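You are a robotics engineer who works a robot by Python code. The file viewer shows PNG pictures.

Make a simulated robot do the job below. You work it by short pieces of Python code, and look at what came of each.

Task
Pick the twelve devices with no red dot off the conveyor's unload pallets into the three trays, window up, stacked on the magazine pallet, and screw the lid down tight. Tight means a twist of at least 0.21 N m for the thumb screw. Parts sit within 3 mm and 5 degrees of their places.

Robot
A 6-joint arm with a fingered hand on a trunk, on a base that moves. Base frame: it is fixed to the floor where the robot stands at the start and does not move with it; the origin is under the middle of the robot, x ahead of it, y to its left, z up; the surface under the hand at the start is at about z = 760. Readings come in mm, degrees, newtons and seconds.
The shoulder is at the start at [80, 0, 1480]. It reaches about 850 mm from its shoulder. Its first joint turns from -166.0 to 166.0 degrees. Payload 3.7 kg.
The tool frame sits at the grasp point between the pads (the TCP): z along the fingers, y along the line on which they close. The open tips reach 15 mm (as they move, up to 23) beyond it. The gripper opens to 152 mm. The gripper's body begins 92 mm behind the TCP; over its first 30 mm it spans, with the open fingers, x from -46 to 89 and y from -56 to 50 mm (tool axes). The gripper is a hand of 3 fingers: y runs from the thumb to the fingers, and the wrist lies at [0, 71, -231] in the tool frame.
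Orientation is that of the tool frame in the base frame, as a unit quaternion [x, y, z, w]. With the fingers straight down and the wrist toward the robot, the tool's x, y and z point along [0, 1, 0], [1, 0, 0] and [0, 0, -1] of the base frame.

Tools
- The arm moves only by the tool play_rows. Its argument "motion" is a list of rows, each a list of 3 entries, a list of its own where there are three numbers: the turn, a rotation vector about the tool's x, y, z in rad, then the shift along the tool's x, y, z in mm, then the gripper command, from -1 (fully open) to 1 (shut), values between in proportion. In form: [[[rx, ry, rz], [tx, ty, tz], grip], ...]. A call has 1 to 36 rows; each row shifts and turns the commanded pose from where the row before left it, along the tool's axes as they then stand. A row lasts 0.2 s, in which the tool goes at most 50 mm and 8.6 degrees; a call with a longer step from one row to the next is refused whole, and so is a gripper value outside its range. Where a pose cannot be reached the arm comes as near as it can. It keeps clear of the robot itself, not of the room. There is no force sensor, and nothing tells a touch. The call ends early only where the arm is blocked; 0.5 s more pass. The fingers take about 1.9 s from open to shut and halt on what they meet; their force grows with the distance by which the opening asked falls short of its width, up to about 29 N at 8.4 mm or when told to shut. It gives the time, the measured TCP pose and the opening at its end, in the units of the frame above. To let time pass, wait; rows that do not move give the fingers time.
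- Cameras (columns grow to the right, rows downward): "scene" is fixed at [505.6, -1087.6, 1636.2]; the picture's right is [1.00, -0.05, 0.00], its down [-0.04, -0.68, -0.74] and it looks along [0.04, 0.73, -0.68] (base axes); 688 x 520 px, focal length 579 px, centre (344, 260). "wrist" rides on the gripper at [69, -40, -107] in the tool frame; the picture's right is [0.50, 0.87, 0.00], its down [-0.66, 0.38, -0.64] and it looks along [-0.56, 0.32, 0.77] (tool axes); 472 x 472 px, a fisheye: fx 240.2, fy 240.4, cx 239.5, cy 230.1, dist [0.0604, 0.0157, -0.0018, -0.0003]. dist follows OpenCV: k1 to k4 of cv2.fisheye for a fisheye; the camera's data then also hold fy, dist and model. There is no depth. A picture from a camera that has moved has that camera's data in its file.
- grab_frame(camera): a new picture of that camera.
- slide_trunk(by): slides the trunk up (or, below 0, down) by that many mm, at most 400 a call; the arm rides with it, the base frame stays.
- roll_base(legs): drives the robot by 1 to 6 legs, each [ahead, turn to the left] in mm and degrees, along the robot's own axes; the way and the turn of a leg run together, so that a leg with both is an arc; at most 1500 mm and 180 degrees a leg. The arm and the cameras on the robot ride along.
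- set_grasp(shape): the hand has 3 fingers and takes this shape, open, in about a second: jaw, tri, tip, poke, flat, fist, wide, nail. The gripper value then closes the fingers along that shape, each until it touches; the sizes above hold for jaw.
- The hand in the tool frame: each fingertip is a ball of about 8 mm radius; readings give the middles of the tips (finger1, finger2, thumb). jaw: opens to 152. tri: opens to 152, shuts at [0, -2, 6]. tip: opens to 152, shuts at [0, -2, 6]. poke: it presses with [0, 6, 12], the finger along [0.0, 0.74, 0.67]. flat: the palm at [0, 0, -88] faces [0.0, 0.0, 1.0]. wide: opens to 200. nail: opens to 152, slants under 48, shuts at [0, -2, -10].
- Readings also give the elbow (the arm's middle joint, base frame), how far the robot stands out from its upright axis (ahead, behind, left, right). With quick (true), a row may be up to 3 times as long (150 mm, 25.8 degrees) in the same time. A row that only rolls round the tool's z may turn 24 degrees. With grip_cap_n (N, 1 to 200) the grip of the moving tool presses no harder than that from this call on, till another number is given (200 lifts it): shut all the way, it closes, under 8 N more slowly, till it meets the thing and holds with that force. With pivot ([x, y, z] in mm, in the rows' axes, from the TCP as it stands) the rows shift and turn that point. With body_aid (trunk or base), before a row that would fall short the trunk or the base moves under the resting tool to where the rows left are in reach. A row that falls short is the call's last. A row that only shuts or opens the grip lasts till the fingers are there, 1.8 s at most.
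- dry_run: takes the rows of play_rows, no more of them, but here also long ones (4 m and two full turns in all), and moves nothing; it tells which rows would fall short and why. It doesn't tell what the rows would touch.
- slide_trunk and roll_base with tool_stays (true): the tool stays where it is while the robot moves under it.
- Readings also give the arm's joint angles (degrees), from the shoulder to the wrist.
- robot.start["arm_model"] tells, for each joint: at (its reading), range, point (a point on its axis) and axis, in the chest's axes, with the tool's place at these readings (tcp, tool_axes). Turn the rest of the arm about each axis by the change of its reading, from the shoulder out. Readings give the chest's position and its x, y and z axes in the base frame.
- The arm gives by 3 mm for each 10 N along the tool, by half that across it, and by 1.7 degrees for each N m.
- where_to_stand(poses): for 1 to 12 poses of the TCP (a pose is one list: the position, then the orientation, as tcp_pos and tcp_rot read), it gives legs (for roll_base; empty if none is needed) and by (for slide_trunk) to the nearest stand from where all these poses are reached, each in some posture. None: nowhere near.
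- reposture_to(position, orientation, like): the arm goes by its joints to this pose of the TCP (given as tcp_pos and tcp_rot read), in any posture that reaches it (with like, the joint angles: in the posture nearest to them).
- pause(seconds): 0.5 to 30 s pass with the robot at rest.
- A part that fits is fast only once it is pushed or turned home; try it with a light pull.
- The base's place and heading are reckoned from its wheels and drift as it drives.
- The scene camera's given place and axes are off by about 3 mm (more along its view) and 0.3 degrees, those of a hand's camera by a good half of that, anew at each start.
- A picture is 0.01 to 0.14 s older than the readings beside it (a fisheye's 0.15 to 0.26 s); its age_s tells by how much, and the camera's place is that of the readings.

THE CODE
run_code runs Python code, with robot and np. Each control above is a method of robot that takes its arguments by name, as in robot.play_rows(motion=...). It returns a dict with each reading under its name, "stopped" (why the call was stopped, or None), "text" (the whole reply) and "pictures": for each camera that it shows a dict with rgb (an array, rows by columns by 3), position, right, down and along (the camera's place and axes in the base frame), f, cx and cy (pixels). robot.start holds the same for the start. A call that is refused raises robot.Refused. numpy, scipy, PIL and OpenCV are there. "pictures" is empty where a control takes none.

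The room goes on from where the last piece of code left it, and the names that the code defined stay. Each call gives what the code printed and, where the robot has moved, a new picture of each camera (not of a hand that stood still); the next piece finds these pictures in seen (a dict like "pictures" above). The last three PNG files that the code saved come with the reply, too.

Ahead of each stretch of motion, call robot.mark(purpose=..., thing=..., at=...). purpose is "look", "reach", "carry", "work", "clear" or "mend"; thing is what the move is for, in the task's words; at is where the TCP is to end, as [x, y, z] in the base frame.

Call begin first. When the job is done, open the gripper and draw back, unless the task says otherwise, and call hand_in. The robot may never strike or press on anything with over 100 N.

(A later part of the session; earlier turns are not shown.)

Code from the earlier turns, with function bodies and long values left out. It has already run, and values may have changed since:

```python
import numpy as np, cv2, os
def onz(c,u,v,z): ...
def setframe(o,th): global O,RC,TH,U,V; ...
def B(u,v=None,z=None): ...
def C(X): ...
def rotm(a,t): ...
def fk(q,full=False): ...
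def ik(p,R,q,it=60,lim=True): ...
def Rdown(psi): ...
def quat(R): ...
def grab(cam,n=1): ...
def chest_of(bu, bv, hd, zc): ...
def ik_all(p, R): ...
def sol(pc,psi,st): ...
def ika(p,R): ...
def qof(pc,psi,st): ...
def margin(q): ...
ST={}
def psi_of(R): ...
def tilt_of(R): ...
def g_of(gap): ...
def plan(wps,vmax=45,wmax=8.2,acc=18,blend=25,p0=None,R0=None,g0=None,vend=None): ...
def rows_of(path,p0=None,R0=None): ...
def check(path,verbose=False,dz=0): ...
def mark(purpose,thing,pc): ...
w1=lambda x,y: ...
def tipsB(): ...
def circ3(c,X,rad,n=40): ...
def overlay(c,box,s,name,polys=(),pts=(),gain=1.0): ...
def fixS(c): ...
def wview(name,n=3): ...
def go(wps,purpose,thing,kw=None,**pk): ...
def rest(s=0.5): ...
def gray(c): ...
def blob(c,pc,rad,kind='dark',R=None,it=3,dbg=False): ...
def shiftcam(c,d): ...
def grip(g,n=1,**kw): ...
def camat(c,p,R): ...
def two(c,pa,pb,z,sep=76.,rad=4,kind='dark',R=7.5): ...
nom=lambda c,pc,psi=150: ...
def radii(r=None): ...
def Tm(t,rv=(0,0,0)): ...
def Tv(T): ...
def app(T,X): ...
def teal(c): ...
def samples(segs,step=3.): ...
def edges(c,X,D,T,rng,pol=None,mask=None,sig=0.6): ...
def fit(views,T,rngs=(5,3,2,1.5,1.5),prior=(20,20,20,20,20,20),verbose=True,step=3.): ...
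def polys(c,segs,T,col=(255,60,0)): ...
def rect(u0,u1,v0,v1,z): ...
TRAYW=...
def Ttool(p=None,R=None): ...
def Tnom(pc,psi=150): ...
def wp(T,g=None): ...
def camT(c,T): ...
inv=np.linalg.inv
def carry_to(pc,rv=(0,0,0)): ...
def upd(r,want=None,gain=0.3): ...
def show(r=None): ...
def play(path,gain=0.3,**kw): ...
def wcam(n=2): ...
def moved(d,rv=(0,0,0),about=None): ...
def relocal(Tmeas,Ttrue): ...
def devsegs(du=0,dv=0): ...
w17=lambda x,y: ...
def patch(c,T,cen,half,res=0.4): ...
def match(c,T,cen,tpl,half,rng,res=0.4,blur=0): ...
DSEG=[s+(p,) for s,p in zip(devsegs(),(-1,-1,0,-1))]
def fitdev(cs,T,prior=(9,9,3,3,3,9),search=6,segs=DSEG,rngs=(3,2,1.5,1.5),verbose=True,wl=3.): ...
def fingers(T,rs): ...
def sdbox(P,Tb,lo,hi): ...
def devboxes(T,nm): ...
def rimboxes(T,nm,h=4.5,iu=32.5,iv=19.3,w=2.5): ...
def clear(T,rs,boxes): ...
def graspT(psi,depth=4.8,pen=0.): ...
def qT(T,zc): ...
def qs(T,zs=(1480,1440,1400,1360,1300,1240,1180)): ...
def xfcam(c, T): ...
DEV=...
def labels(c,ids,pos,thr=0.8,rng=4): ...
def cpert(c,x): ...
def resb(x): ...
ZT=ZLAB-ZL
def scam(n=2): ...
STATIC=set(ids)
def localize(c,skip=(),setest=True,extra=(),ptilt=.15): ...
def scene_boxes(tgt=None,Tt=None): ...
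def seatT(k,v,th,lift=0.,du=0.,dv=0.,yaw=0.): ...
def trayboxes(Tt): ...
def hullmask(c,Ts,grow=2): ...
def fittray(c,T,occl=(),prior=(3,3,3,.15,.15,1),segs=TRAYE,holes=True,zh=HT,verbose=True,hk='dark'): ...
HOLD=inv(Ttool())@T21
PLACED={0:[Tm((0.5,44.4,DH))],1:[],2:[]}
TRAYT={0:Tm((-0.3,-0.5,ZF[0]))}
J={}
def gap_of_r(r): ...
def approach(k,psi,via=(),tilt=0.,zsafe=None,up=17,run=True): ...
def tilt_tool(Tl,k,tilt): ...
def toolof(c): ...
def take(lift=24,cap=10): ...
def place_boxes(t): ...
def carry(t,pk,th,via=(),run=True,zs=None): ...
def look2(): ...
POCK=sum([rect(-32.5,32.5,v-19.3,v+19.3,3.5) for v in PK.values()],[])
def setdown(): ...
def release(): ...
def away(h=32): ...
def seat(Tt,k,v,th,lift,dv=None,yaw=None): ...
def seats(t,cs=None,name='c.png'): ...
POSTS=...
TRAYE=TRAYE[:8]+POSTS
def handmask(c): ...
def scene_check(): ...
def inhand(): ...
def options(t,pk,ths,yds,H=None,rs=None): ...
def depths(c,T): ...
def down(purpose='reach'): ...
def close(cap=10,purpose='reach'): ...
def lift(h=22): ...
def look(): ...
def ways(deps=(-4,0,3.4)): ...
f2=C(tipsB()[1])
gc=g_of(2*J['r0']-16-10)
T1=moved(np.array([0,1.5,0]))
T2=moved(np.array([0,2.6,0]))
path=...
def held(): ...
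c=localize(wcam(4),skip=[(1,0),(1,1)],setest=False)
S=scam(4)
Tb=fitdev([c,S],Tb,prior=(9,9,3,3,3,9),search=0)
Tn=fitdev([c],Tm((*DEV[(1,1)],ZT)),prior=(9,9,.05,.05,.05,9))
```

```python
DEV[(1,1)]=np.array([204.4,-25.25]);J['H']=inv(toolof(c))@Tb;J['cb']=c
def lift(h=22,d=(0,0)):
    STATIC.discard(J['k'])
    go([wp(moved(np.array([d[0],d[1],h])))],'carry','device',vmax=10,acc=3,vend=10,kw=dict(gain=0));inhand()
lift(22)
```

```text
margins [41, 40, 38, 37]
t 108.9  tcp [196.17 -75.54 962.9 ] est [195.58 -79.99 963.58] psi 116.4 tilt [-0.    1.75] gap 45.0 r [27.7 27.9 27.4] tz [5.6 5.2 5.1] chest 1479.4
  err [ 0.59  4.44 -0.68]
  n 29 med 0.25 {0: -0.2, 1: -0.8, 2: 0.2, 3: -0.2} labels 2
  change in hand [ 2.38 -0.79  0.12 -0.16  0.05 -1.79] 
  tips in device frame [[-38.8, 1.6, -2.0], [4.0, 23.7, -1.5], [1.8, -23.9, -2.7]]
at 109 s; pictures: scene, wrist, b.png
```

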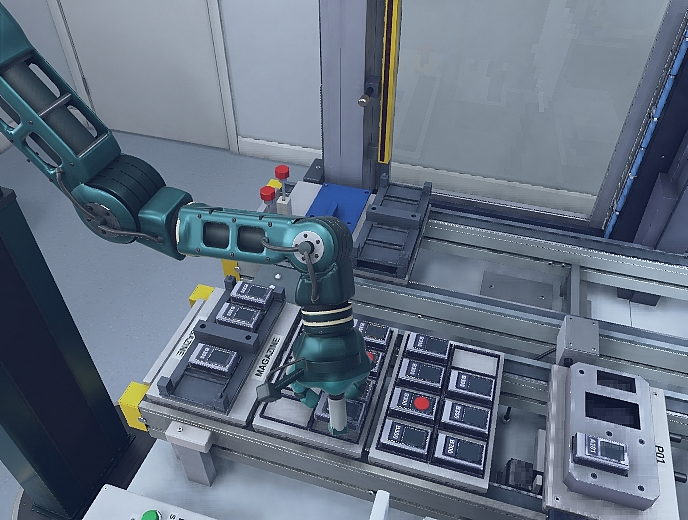

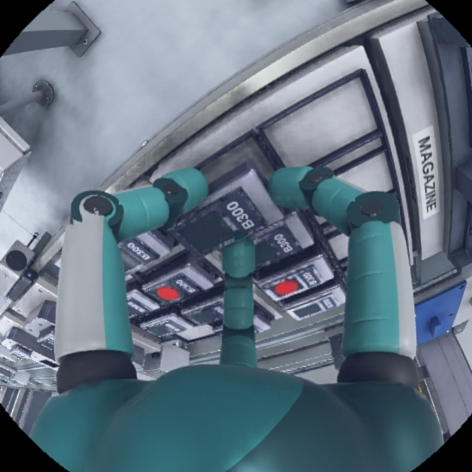

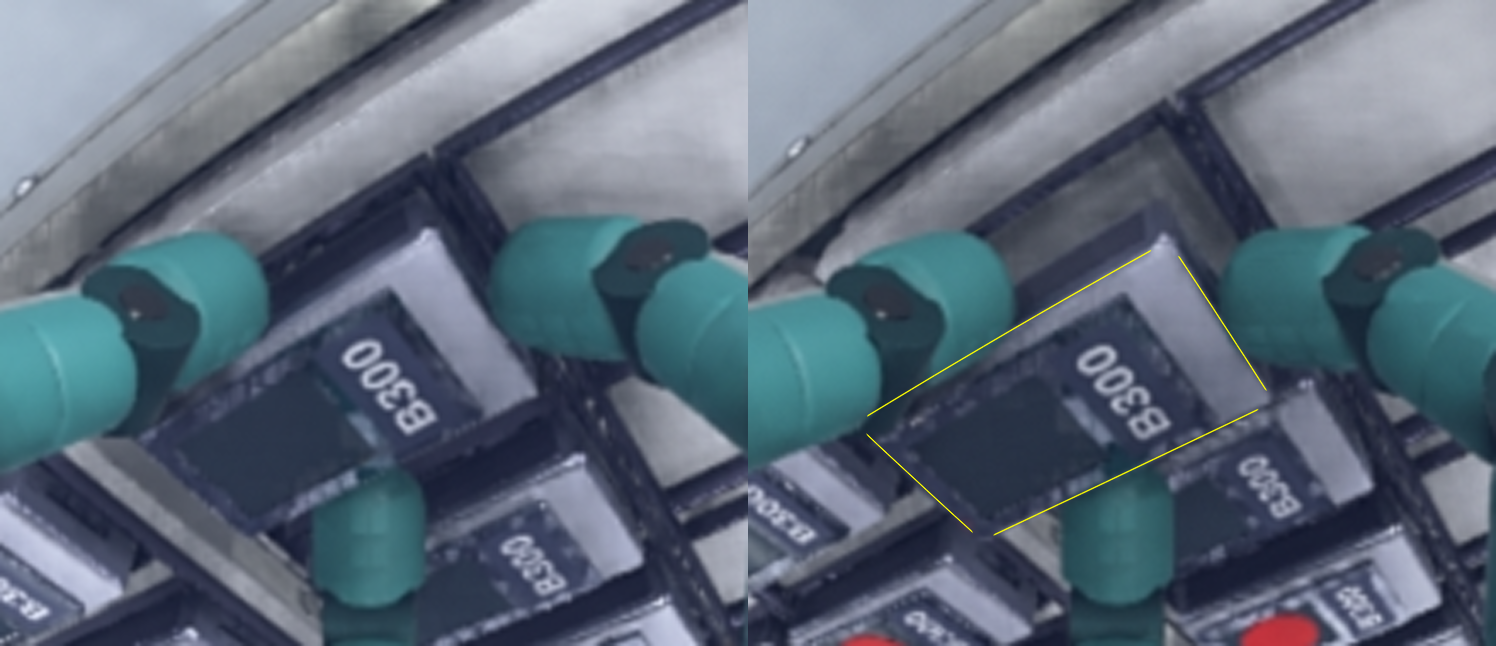

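```python
c=localize(wcam(3));T=fitdev([c],Ttool()@J['H'],prior=(9,9,.3,.5,.5,9));J['H']=inv(Ttool())@T;print(Tv(T),depths(c,T))
options(0,'D',(4,5.5),[(0,0),(-1.2,-.1),(-1.2,-.5)])
```

```text
loc [(1, 1), (1, 2), (1, 3), (2, 0), (2, 1), (3, 1), (3, 2)] corr [ 0.77  2.09  0.42 -0.19  0.22 -0.13] sd [0.33 0.31 0.36] res 0.38 | tool [196.11 -78.33 963.61] reading-tool [ 0.06  2.78 -0.71]
  n 28 med 0.31 {0: -0.2, 1: -0.7, 2: 0.2, 3: -0.1} labels 2
[207.1  -78.87 960.56   0.16  -0.58  -1.92] [[-38.7, 1.6, -2.1], [4.0, 23.8, -1.5], [1.8, -23.9, -2.8]]
  th 4 yaw 0 dv 0 [{'post': -2.0}, {'nb': 1.3, 'nbcap': 2.7}, {'rim': 1.8}] open [{'post': -1.9}, {'nb': 0.6, 'nbcap': 2.0}, {'rim': 2.2}]
  th 4 yaw -1.2 dv -0.1 [{'post': -0.9}, {'nb': 1.3, 'nbcap': 2.7}, {'rim': 1.8}] open [{'post': -0.9}, {'nb': 0.7, 'nbcap': 2.1}, {'rim': 2.2}]
  th 4 yaw -1.2 dv -0.5 [{'post': -0.6}, {'nb': 1.0, 'nbcap': 2.4}, {'rim': 1.7}] open [{'post': -0.5}, {'nb': 0.3, 'nbcap': 1.7}, {'rim': 2.0}]
  th 5.5 yaw 0 dv 0 [{'post': -2.5}, {'nb': 2.3, 'nbcap': 3.8}, {'rim': 1.8}] open [{'post': -2.5}, {'nb': 1.6, 'nbcap': 3.1}, {'rim': 2.1}]
  th 5.5 yaw -1.2 dv -0.1 [{'post': -1.5}, {'nb': 2.3, 'nbcap': 3.8}, {'rim': 1.7}] open [{'post': -1.5}, {'nb': 1.6, 'nbcap': 3.1}, {'rim': 2.1}]
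  th 5.5 yaw -1.2 dv -0.5 [{'post': -1.1}, {'nb': 1.9, 'nbcap': 3.4}, {'rim': 1.6}] open [{'post': -1.1}, {'nb': 1.2, 'nbcap': 2.8}, {'rim': 1.9}]
at 109 s; pictures: none, as the robot has not moved
```

```python
J.update(yaw=-1.2,dv=-.2)
carry(0,'D',3.3)
```

```text
at seat [{'post': -0.6}, {'nb': 0.8, 'nbcap': 2.1}, {'rim': 1.8}] open [{'post': -0.4}, {'nb': -1.3, 'nbcap': 0.2}, {'rim': 2.8}]
margins [35, 31, 27, 24, 23, 22, 22, 24, 26, 27]
t 111.4  tcp [-11.07 -96.17 964.2 ] est [-11.29 -95.88 965.66] psi 116.8 tilt [-0.6   4.86] gap 44.9 r [27.7 27.9 26.7] tz [5.6 5.2 5. ] chest 1479.5
  err [ 0.22 -0.29 -1.46]
t 111.9  tcp [-11.13 -96.29 964.2 ] est [-11.29 -95.88 965.66] psi 116.8 tilt [-0.6   4.86] gap 45.1 r [27.7 27.9 26.7] tz [5.6 5.2 5. ] chest 1479.5
  n 22 med 0.38 {0: -0.2, 1: -1.1, 2: 0.1, 3: -0.3} labels 2
  tray n 41 med 0.17 {0: -0.2, 2: 0.5, 3: 0.0, 4: -0.0, 5: 0.2, 9: 0.0, 11: 0.9, 12: -0.0} holes [] -> [ -0.3    1.16 935.01   0.03   0.     0.29]
  change in hand [-0.06  0.08  0.14 -0.04  0.01  0.42] 
  device in tray [ -0.58 -97.18  27.68   3.23  -0.04  -1.07] seat [ -0.02 -95.61  18.     3.3   -0.03  -1.2 ]
at 112 s; pictures: scene, wrist, c.png
```

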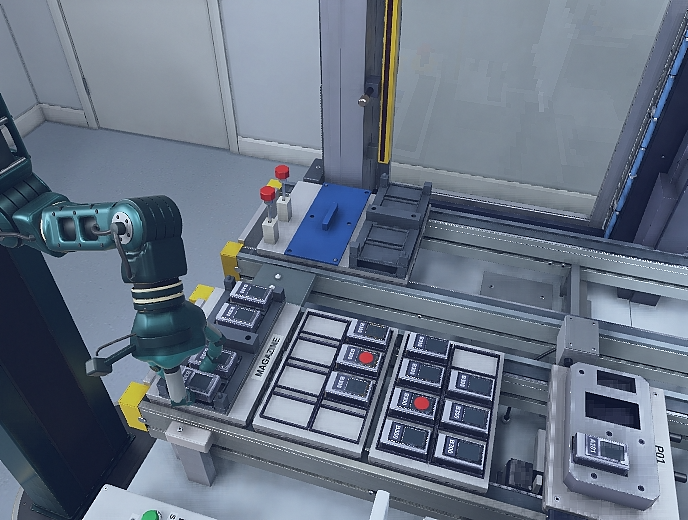

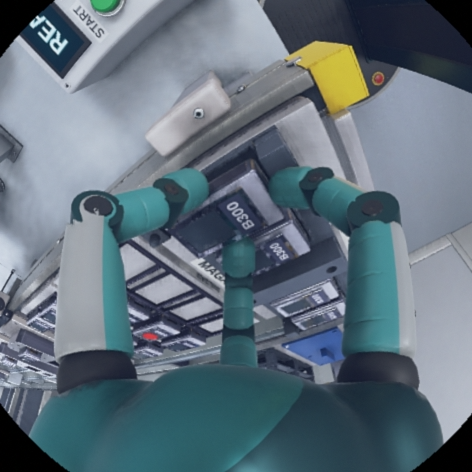

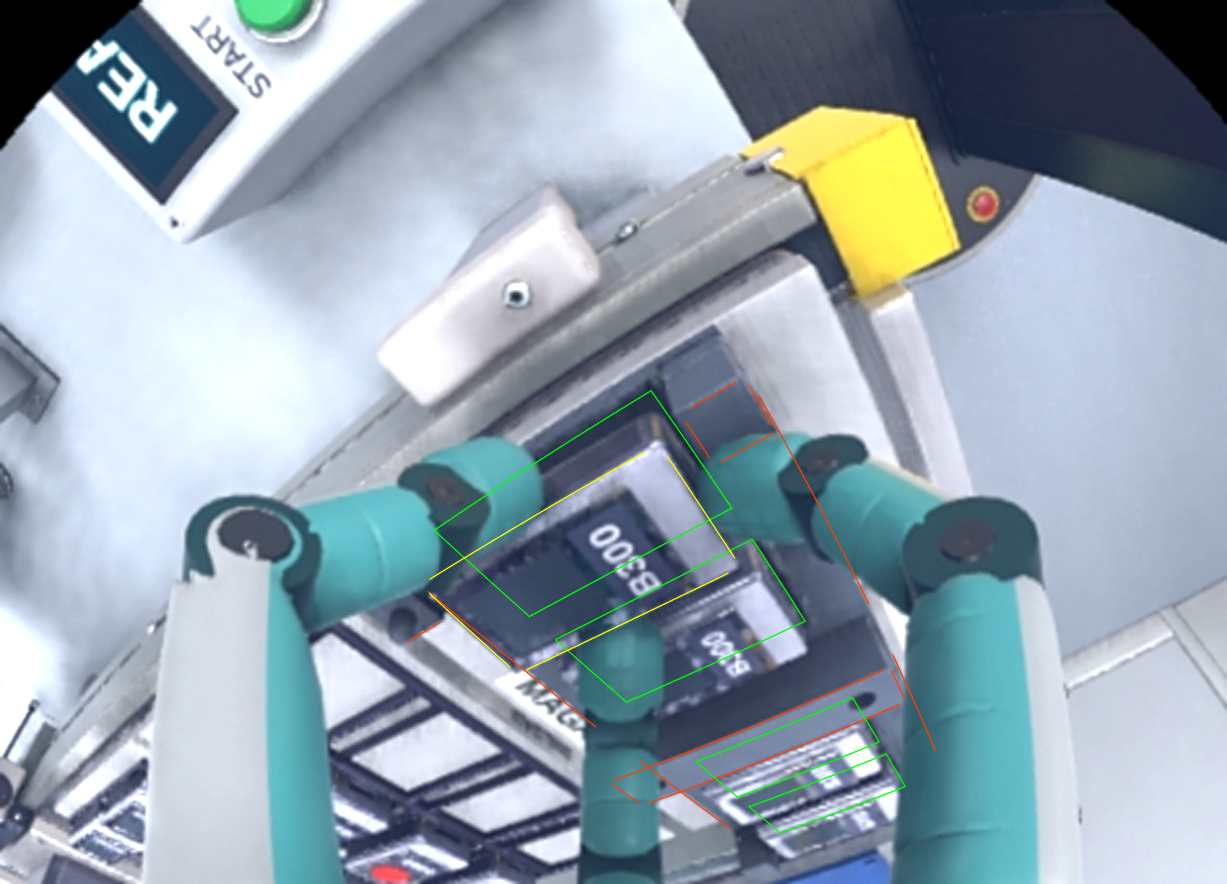

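```python
c=wcam(4);S=scam(4);Tt=J['Tt'];Td=Ttool()@J['H']
print('tips in tray',app(inv(Tt)@Ttool(),np.array(ST['r']['fingertips'])).round(1).tolist())
overlay(c,(200,110,360,250),8,'a.png',polys(c,POSTS,Tt),gain=1.5)
overlay(S,(130,335,250,435),10,'b.png',gain=1.6);
J['rel']=inv(Tt)@Td;scene_check()
```

```text
tips in tray [[-39.2, -94.5, 25.5], [4.1, -73.5, 27.4], [0.5, -120.3, 23.6]]
  scene check 0.7761297 [ 0.19 -0.32  0.  ]
at 112 s; pictures: a.png, b.png
```

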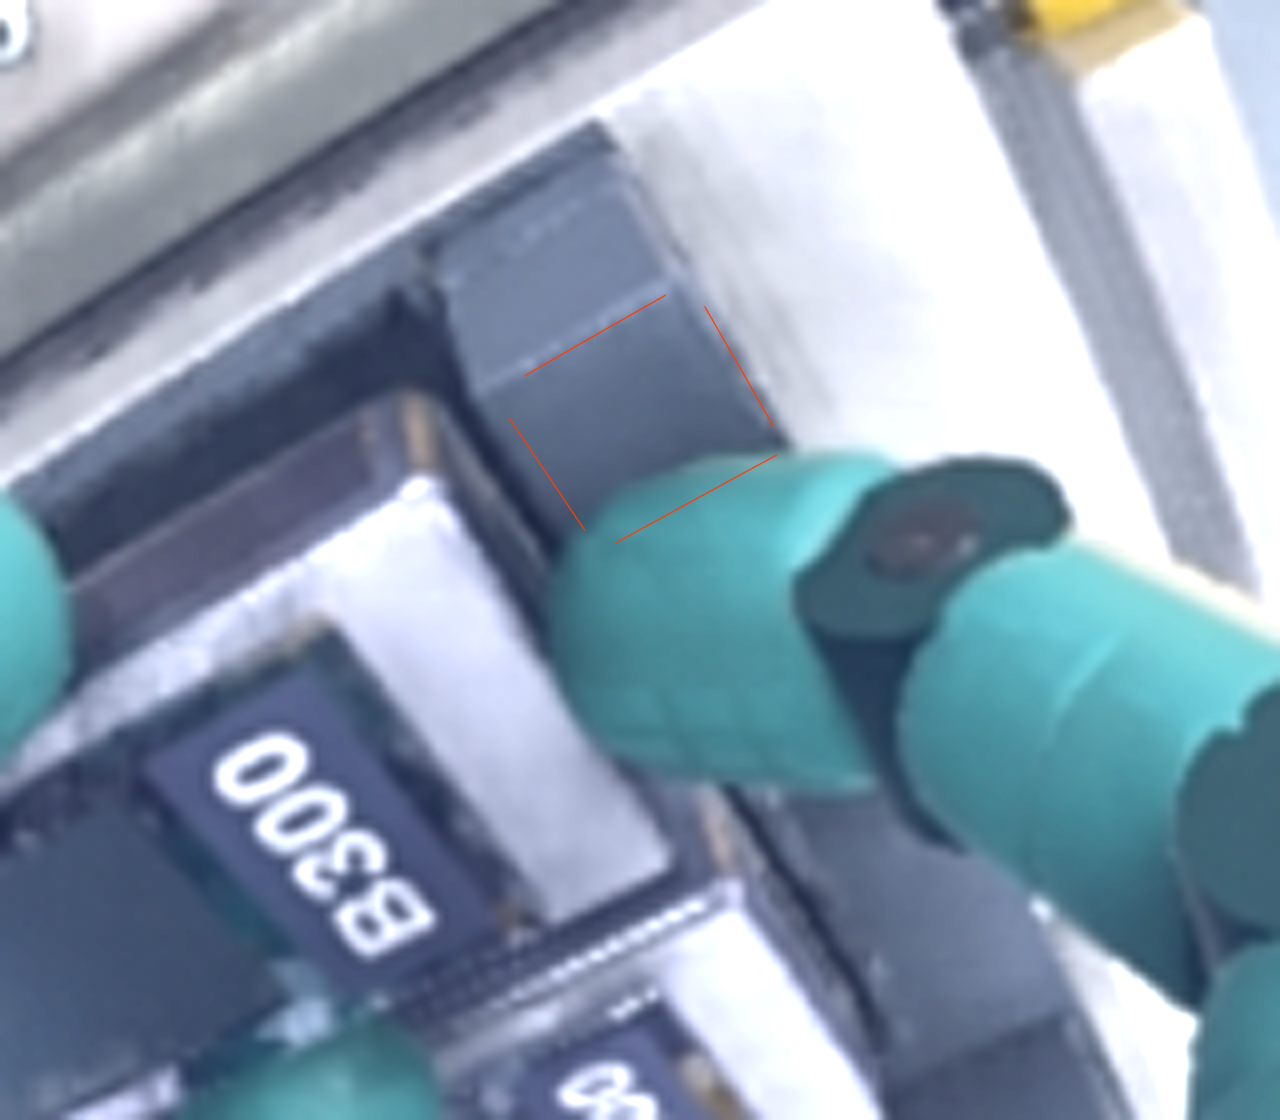

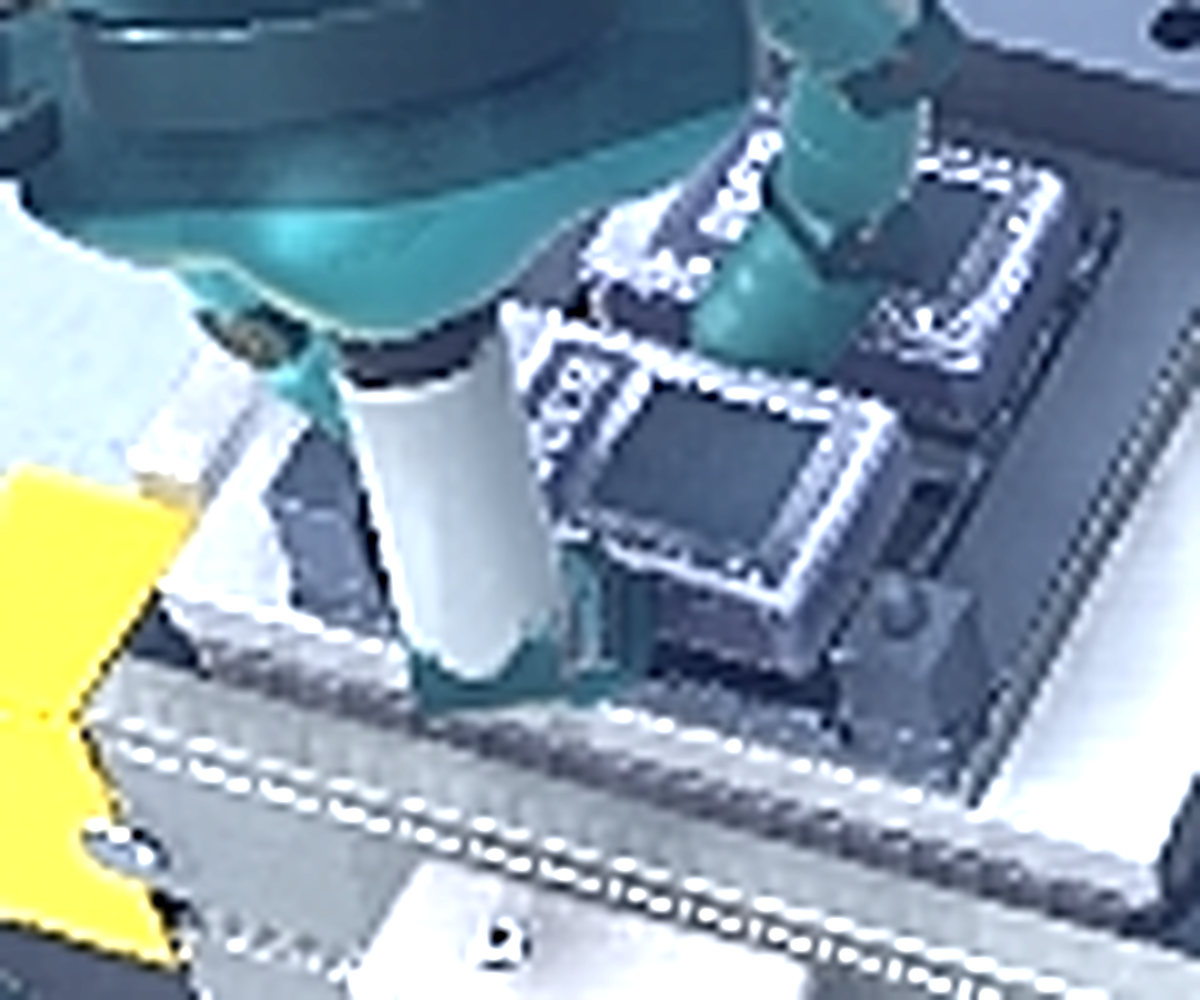

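```python
def lower(ls,hold=1):
    t,v,th=J['t'],J['v'],J['th'];Tt=J['Tt'];assert np.abs(Tv(inv(TRAYT[t])@Tt)).max()<4.5
    path=plan([wp(seat(Tt,t,v,th,l)@inv(J['H'])) for l in ls],vmax=3.5,acc=3,blend=1.5,vend=2);path+=[path[-1]]*hold
    print('margins',check(path));mark('carry','device',C(path[-1][0]));play(path,gain=0)
    look2();d=Tv(J['rel'])-Tv(seat(np.eye(4),t,v,th,0));print('  off seat',d)
    print('  tips in tray',app(inv(J['Tt'])@Ttool(),np.array(ST['r']['fingertips'])).round(1).tolist());return d
J.update(dv=-.35);d=lower((8.8,4.2),2);scene_check()
```

```text
margins [27, 28, 28, 28, 28]
t 113.4  tcp [-11.3 -93.8 959.2] est [-10.74 -94.13 960.17] psi 116.8 tilt [-0.54  5.01] gap 44.9 r [27.7 27.9 26.7] tz [5.6 5.2 5. ] chest 1479.5
  err [-0.55  0.33 -0.97]
  n 25 med 0.38 {0: -0.4, 1: 1.1, 2: 0.2, 3: 0.3} labels 2
  tray n 39 med 0.23 {0: -0.5, 2: 0.2, 3: -0.1, 4: 0.1, 5: 0.1, 9: -0.1, 11: 0.4, 12: -0.1} holes [] -> [ -0.51   1.25 935.31   0.03  -0.01   0.03]
  change in hand [-0.12  0.06  0.02 -0.08  0.07  0.53] 
  device in tray [  0.52 -95.49  21.92   3.22   0.04  -0.41] seat [ -0.02 -95.46  18.     3.3   -0.03  -1.2 ]
  off seat [ 0.54 -0.03  3.92 -0.08  0.07  0.79]
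  tips in tray [[-38.0, -93.0, 19.7], [5.3, -71.9, 21.6], [1.7, -118.7, 17.8]]
  scene check 0.77934736 [-0.02 -0.42  0.  ]
at 113 s; pictures: scene, wrist, c.png
```

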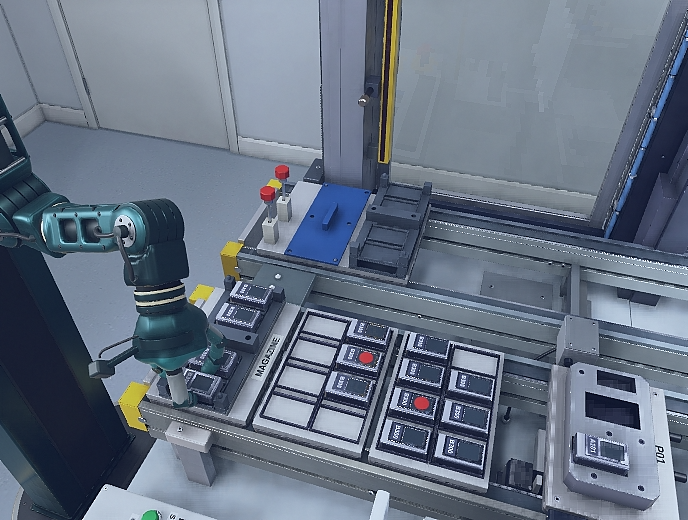

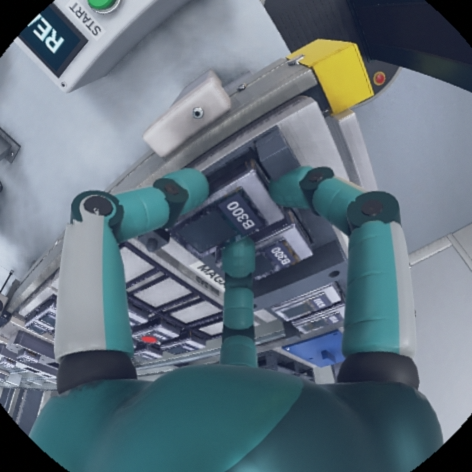

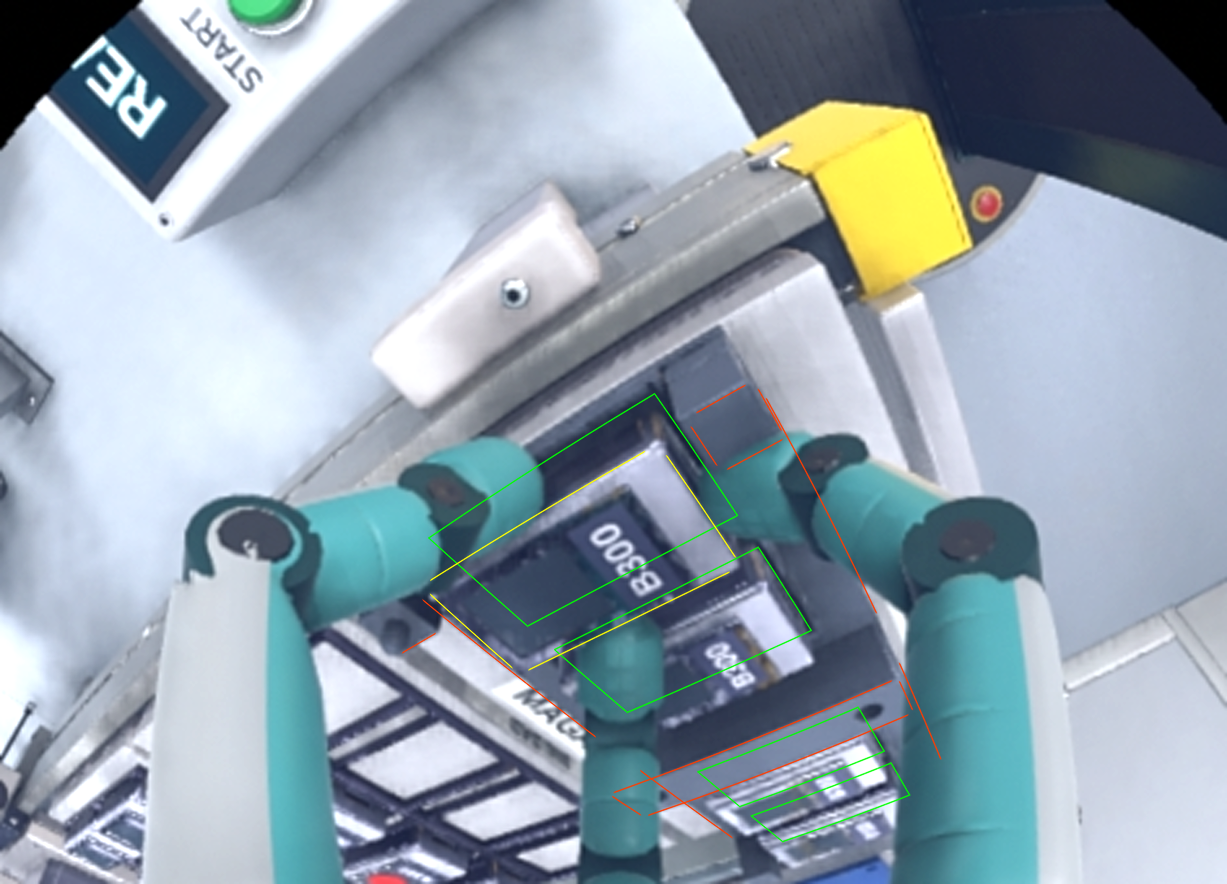

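```python
J.update(yaw=-.6);d=lower((0,),2);scene_check()
```

```text
margins [28, 29, 29, 29]
t 114.7  tcp [-11.66 -94.57 956.6 ] est [-11.27 -94.06 956.24] psi 116.8 tilt [-0.6   4.86] gap 44.9 r [27.7 27.9 26.7] tz [5.6 5.2 5. ] chest 1480.5
  err [-0.38 -0.51  0.36]
  n 25 med 0.40 {0: -0.3, 1: 0.0, 2: 0.3, 3: 0.5} labels 2
  tray n 39 med 0.25 {0: -0.1, 2: 0.3, 3: -0.0, 4: 0.2, 5: 0.3, 9: 0.1, 10: -1.0, 11: -0.2, 12: -0.4} holes [] -> [  0.27   1.94 934.87   0.14   0.03   0.02]
  change in hand [ 0.24  0.01  0.02 -0.02  0.07  0.16] 
  device in tray [ -0.56 -96.1   18.65   3.17   0.01  -0.43] seat [ -0.01 -95.46  18.     3.3   -0.02  -0.6 ]
  off seat [-0.55 -0.64  0.65 -0.13  0.03  0.17]
  tips in tray [[-39.3, -93.5, 16.4], [4.0, -72.5, 18.3], [0.3, -119.3, 14.5]]
  scene check 0.77022064 [ 0.31 -0.22  0.  ]
at 115 s; pictures: scene, wrist, c.png
```

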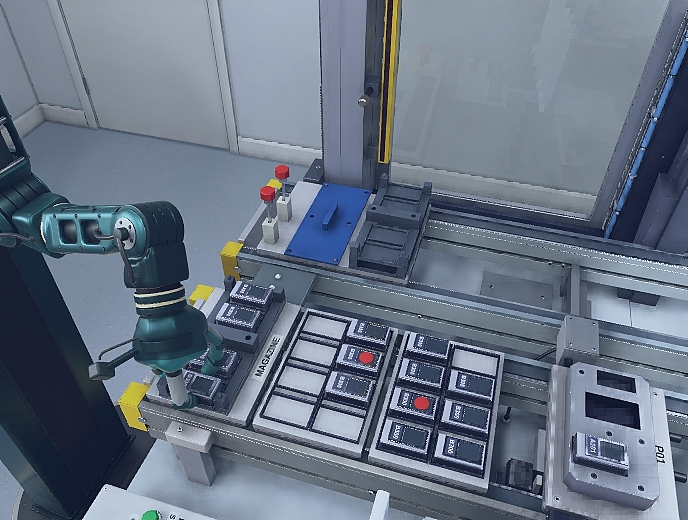

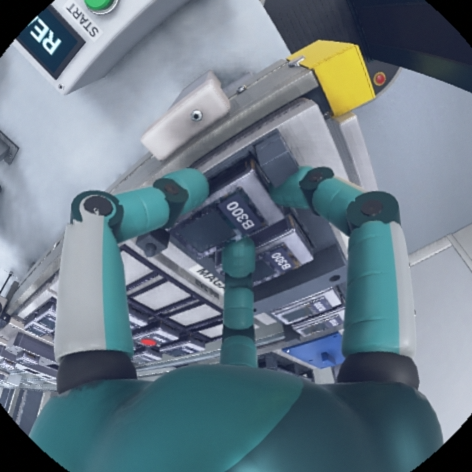

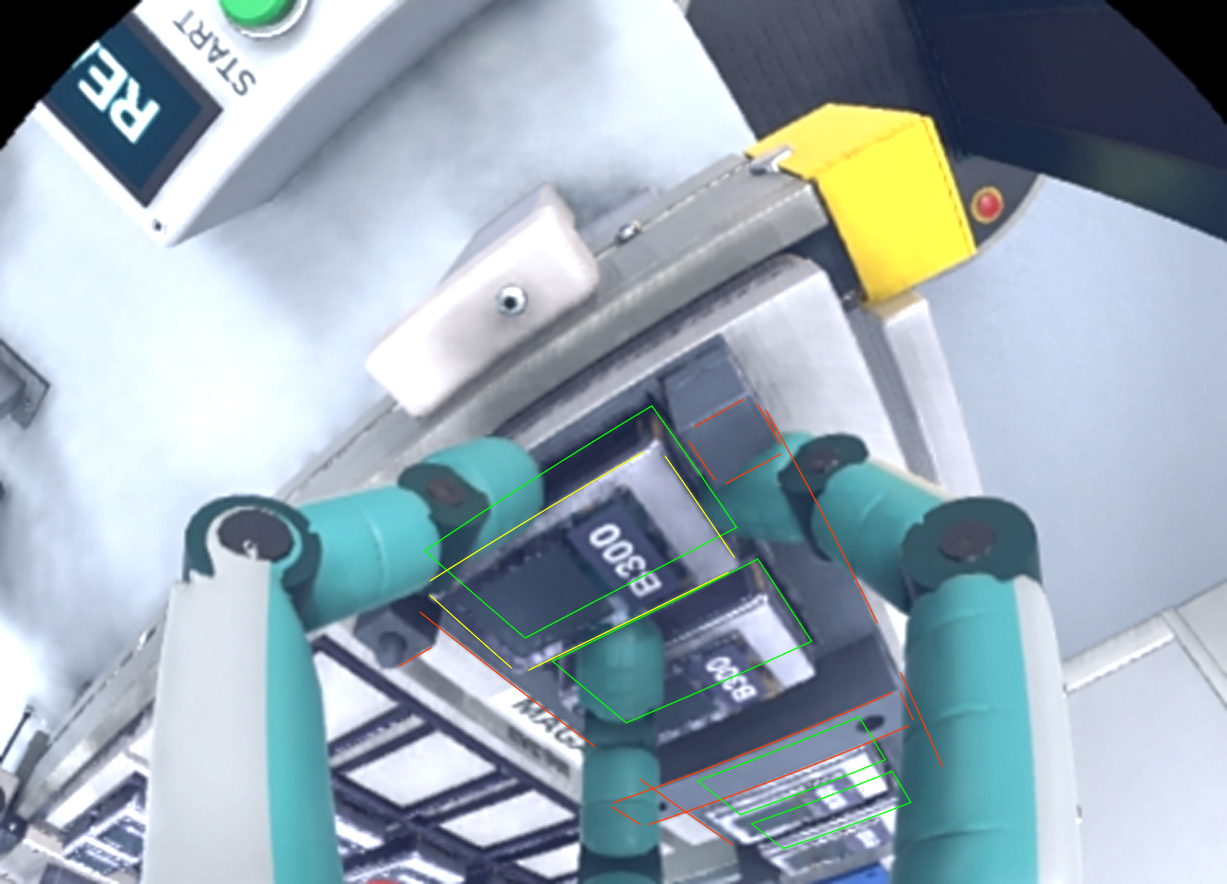

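```python
print(TRAYW);print(Tv(HOLD))
S=scam(5)
Ts2=fit([(S,TRAYW)],Tm((179,342,952.5)),rngs=(3,2,1.5,1.5),prior=(4,4,1,.2,.2,2));print(Tv(Ts2))
overlay(S,(250,150,450,300),6,'a.png',polys(S,TRAYW,Ts2),gain=1.5)
overlay(S,(250,150,450,300),6,'b.png',gain=1.5)
def TT_(p,psi):
    T=np.eye(4);T[:3,:3]=RC.T@Rdown(psi);T[:3,3]=p;return T
for p,ps in[((179,335,975),150),((179,335,1000),150),((179,335,1070),150),((179,335,949),150),((0,-7,985),150),((0,-7,1020),150),((0,-7,1050),150),((0,-7,1011),150),((0,-7,1045),150),((0,-7,1075),150)]:print(p,qs(TT_(p,ps),(1480,1440,1420,1400,1380,1360,1340)))
```

```text
[((-52, -98, 0), (-52, -20, 0)), ((52, -98, 0), (52, -20, 0)), ((52, 45, 0), (52, 98, 0)), ((-52, 45, 0), (-52, 98, 0)), ((-45, 11, 22.0), (45, 11, 22.0)), ((-45, -11, 22.0), (45, -11, 22.0)), ((-52, -113, 22.0), (-52, -103, 22.0)), ((52, -113, 22.0), (52, -103, 22.0)), ((-51, -101, 22.0), (-39, -101, 22.0)), ((39, -101, 22.0), (51, -101, 22.0)), ((-38, -113, 22.0), (-38, -103, 22.0)), ((38, -113, 22.0), (38, -103, 22.0)), ((39, 115, 22.0), (51, 115, 22.0)), ((52, 101, 2), (52, 101, 22.0)), ((38, 115, 5), (38, 115, 22.0)), ((-38, 115, 5), (-38, 115, 22.0)), ((50, -9, 22.0), (50, 9, 22.0)), ((-50, -9, 22.0), (-50, 9, 22.0))]
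[ -8.5   -3.86   2.54 -46.75 173.57  -0.8 ]
  n 185 med|r| 0.12 {0: -0.1, 1: -0.0, 2: 0.3, 3: 0.0, 4: 0.0, 5: -0.1, 6: -0.9, 7: 0.7, 8: 0.1, 9: 0.5, 10: -0.5, 11: 0.2, 12: 0.1, 13: -0.6, 14: 1.1, 15: -0.7, 16: 0.2, 17: -0.0}
[180.59 343.08 952.09   0.02  -0.03  -0.03]
(179, 335, 975)  d 625 | d 608 | m 28* | m 34  | m 31  | m 27  | m 24  |
(179, 335, 1000)  d 614 | m 30  | m 33  | m 30  | m 27  | m 24  | m 21  |
(179, 335, 1070)  m 32  | m 25  | m 22  | m 20  | m 17  | m 15  | m 13  |
(179, 335, 949)  d 637 | d 619 | d 611 | m 25* | m 33  | m 32  | m 28  |
(0, -7, 985)  m 24  | m 17  | m 14  | m 11  | m  8  | m  5  | m  0  |
(0, -7, 1020)  m 18  | m 12  | m  9  | m  6  | m  1  | m -3  | m -8  |
(0, -7, 1050)  m 13  | m  8  | m  4  | m -1  | m -6  | m-11  | m-15  |
(0, -7, 1011)  m 19  | m 13  | m 10  | m  8  | m  4  | m -1  | m -6  |
(0, -7, 1045)  m 14  | m  8  | m  5  | m  0  | m -5  | m-10  | m-14  |
(0, -7, 1075)  m 10  | m  3  | m -2  | m -7  | m-12  | m-17  | m-21  |
at 115 s; pictures: a.png, b.png
```

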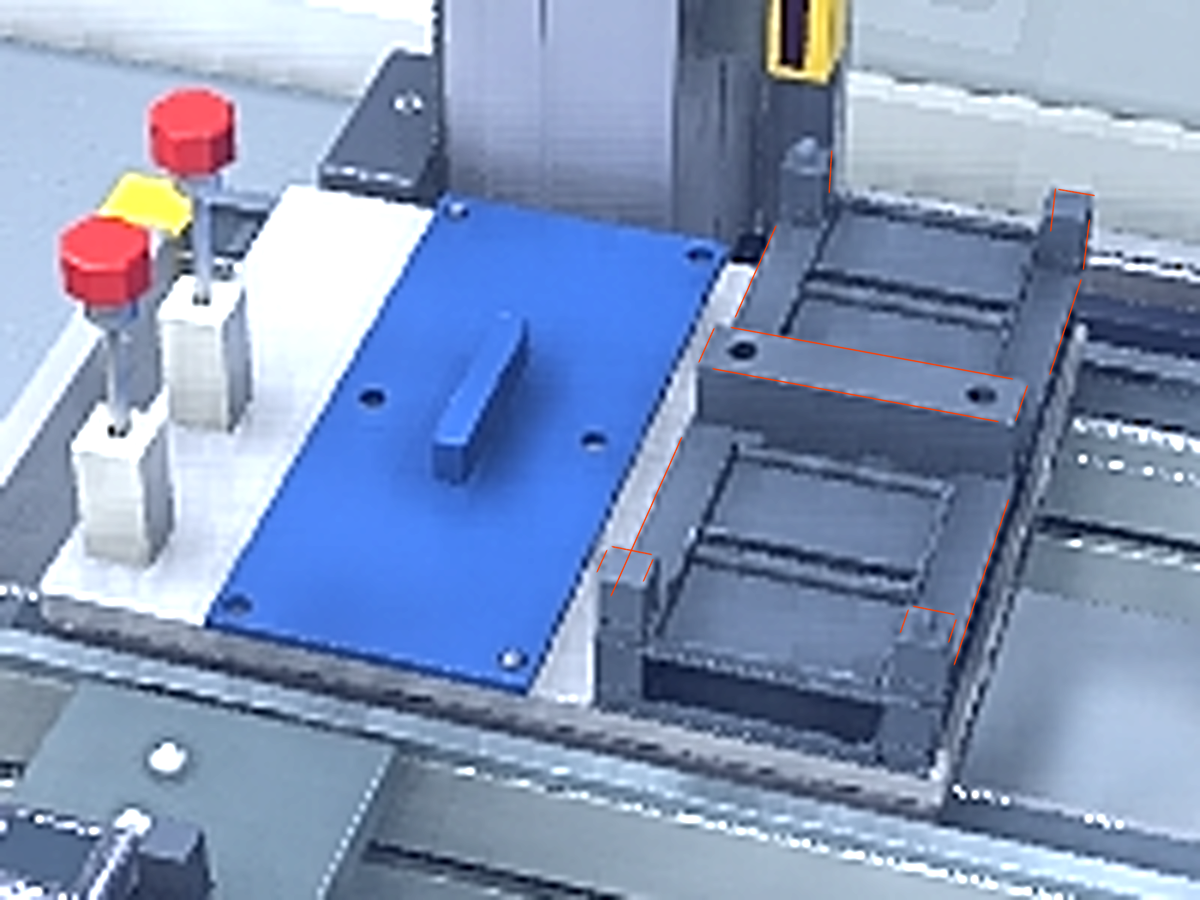

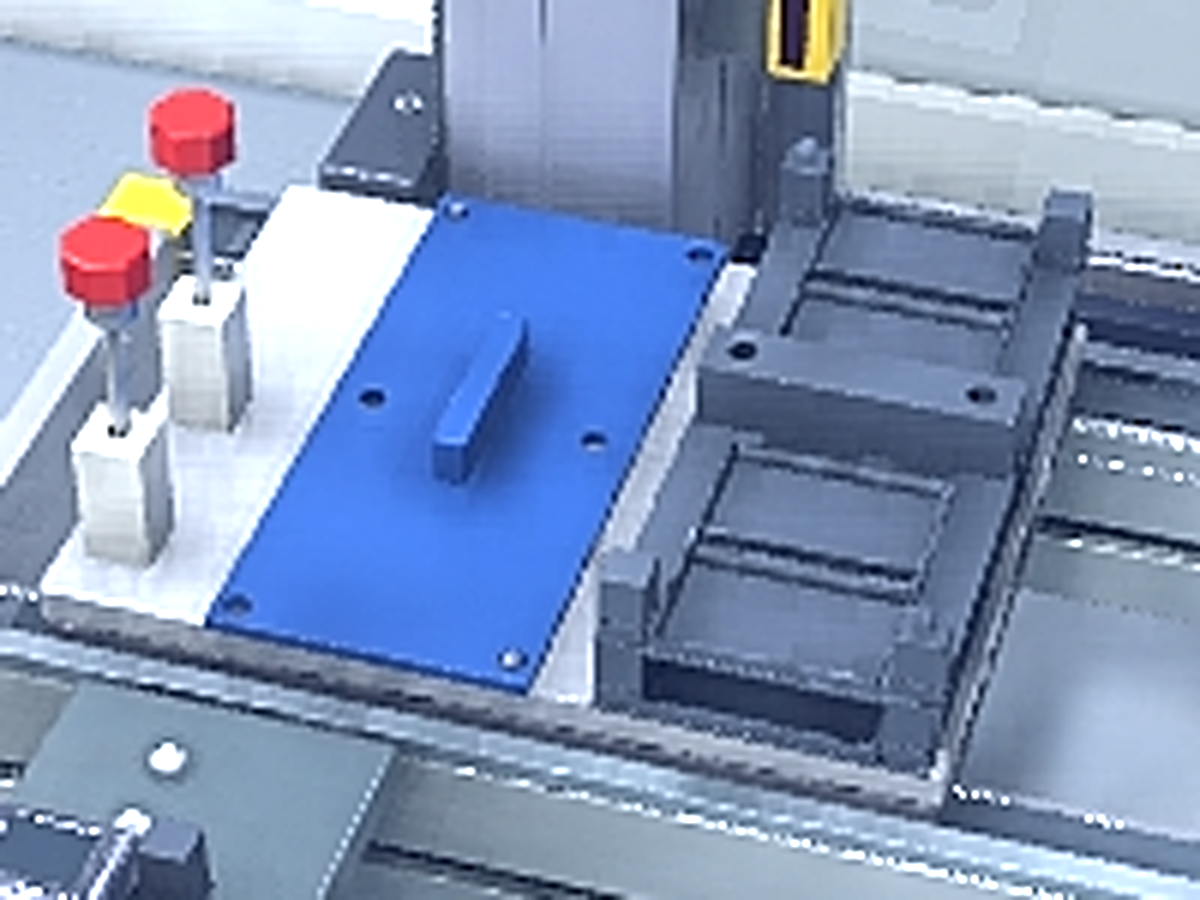

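```python
def slide(dz,purpose,thing):
    p=C(ST['p'])+[0,0,dz];mark(purpose,thing,p);z0=ST['cp'][2];pe,Re=ST['p'].copy(),ST['R'].copy()
    r=robot.slide_trunk(by=float(dz));d=r['chest position'][2]-z0
    ST['p']=pe+[0,0,d];upd(r);show(r)
    if r['stopped']:print(r['text'])
    return r
release()
go(away(34)+[((90,120,1040),135,None),((179,334,1066),150,g_of(50))],'reach','tray',vmax=48,acc=12,blend=30,vend=10,kw=dict(gain=0))
slide(-66,'reach','tray');rest()
c=wcam(3);Tt=fittray(c,Ts2,prior=(4,4,3,.15,.15,1.5))
overlay(c,(0,0,472,372),2.6,'a.png',polys(c,TRAYE,Tt)+polys(c,POCK,Tt,(0,255,0)),gain=1.3)
seats(0)
```

```text
t 115.2  tcp [-11.97 -94.58 956.3 ] est [-11.27 -94.06 956.24] psi 116.8 tilt [-0.6   4.86] gap 46.9 r [28.8 28.8 29.2] tz [5.2 4.3 5.2] chest 1480.5
margins [27, 22, 19, 16, 13, 12, 11, 12, 14, 17, 21, 26, 30, 32]
t 118.5  tcp [ 175.81  336.23 1065.2 ] est [ 179.  334. 1066.] psi 150.2 tilt [ 0.06 -0.25] gap 48.9 r [31.5 29.7 30.7] tz [5.  4.7 5.8] chest 1480.5
  err [-3.19  2.23 -0.8 ]
t 119.8  tcp [177.11 336.17 999.3 ] est [179.  334.  997.9] psi 150.1 tilt [ 0.24 -0.1 ] gap 50.1 r [33.1 31.7 33.3] tz [6.1 6.4 5.7] chest 1412.4
t 120.3  tcp [176.95 336.01 998.9 ] est [179.  334.  997.9] psi 150.1 tilt [ 0.24 -0.1 ] gap 50.1 r [33.1 31.7 33.3] tz [6.1 6.4 5.7] chest 1412.5
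  tray n 131 med 0.25 {0: -0.0, 1: -0.1, 2: 0.1, 3: 0.2, 4: 0.4, 5: 0.6, 6: 0.6, 8: -0.7, 9: 0.4, 10: -1.1, 11: -0.1, 12: -0.4} holes [] -> [181.65 343.78 948.67   0.06   0.06  -0.01]
  pocket   44.4 scene score 0.92 off [ 0.57 -2.08]
  pocket   94.8 scene score 0.92 off [ 0.53 -0.21]
  pocket  -44.0 scene score 0.94 off [ 0.42 -0.34]
  pocket  -94.8 scene score 0.34 off [-5.2  -4.99]
at 120 s; pictures: scene, wrist, a.png, c.png
```

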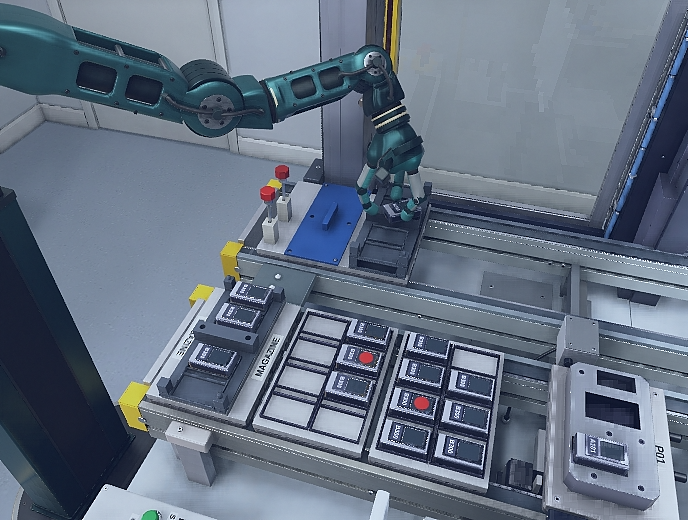

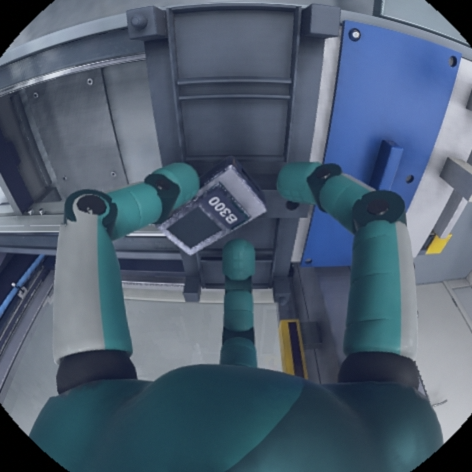

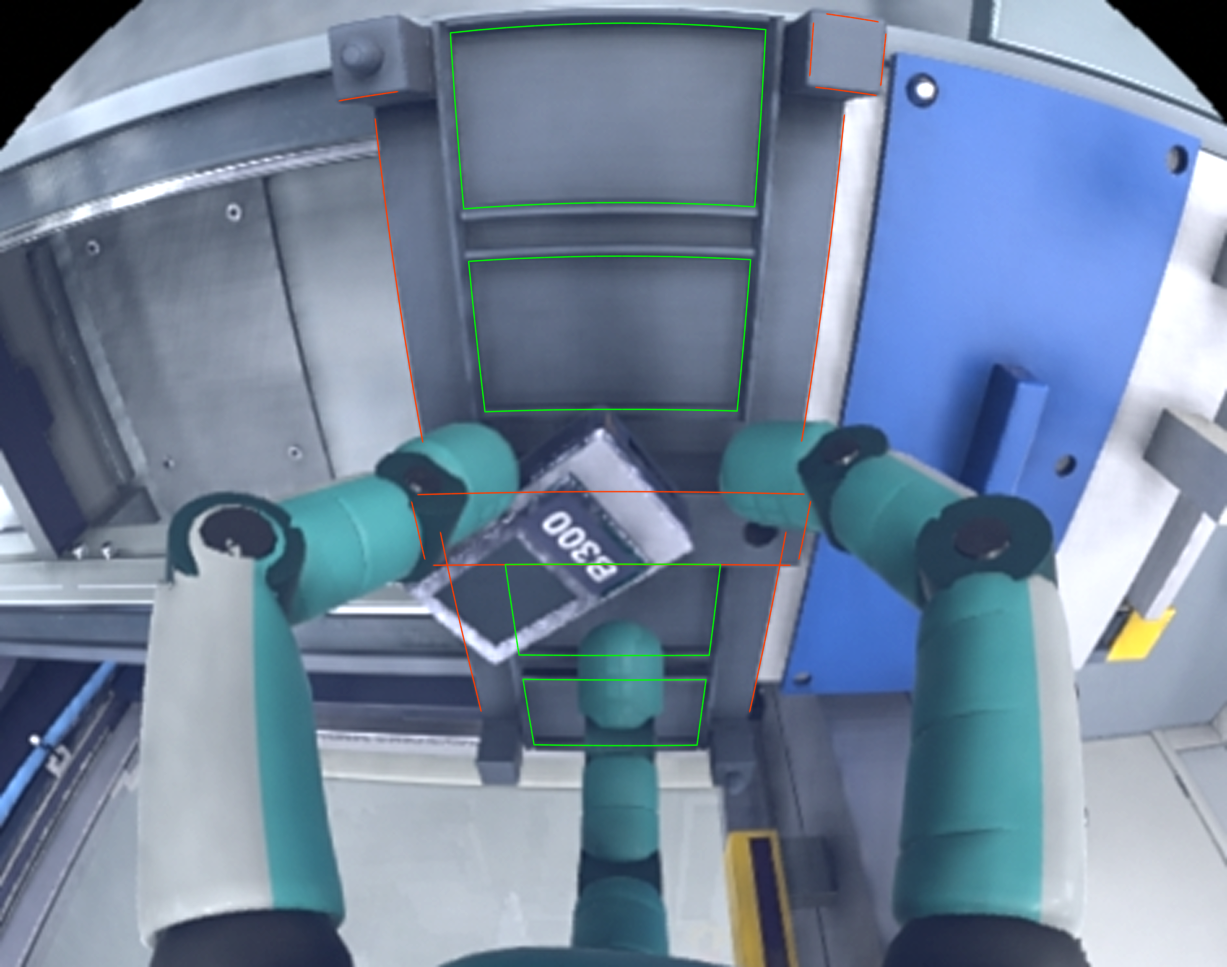

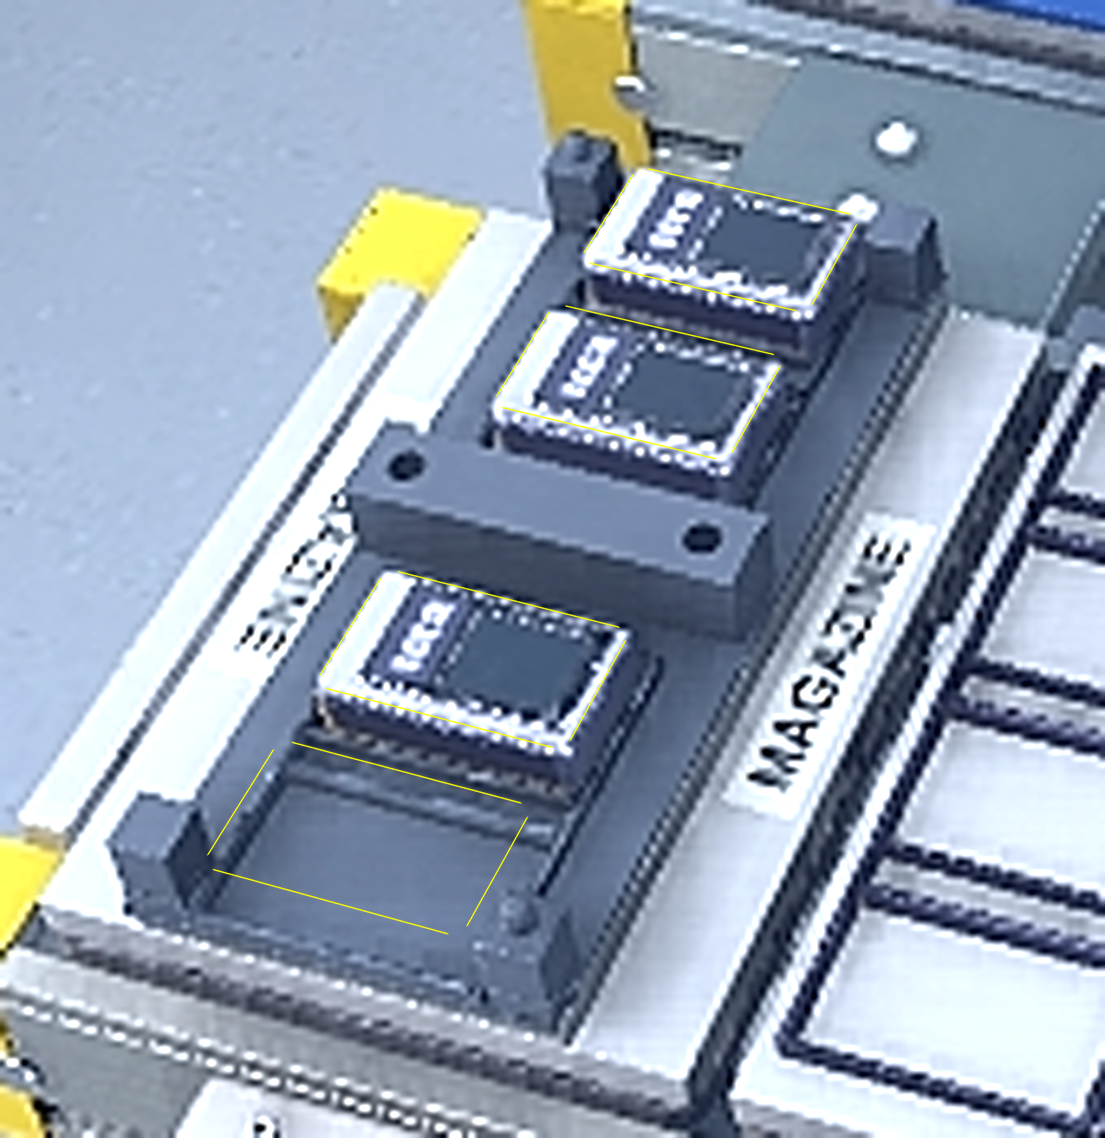

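```python
PLACED[0].pop();print([T[1,3] for T in PLACED[0]])
c=wcam(4);S=scam(5);Tt=fittray(c,Tt,prior=(4,4,3,.15,.15,1.5))
zb=Tt[2,3]+22
for px in[(603/2.6,428/2.6),(692/2.6,547/2.6),(497/2.6,662/2.6),(408/2.6,590/2.6)]:print(C(onz(c,*px,zb+17)))
print(Tv(Ttool()@J['H']))
overlay(c,(130,120,350,290),6,'a.png',gain=1.4);overlay(S,(350,170,440,245),13,'b.png',gain=1.6);
```

```text
[np.float64(44.4), np.float64(94.8), np.float64(-44.0)]
  tray n 133 med 0.24 {0: 0.0, 1: -0.1, 2: 0.1, 3: 0.1, 4: 0.6, 5: 0.6, 6: 0.6, 8: -0.4, 9: 0.2, 10: -1.0, 11: -0.5, 12: 0.0} holes [] -> [181.66 343.61 948.6    0.06   0.17   0.02]
[182.15 308.56 987.6 ]
[162.64 337.54 987.6 ]
[211.68 374.71 987.6 ]
[230.78 349.96 987.6 ]
[188.43 339.77 995.04  -1.64  -0.87  33.14]
at 120 s; pictures: a.png, b.png
```

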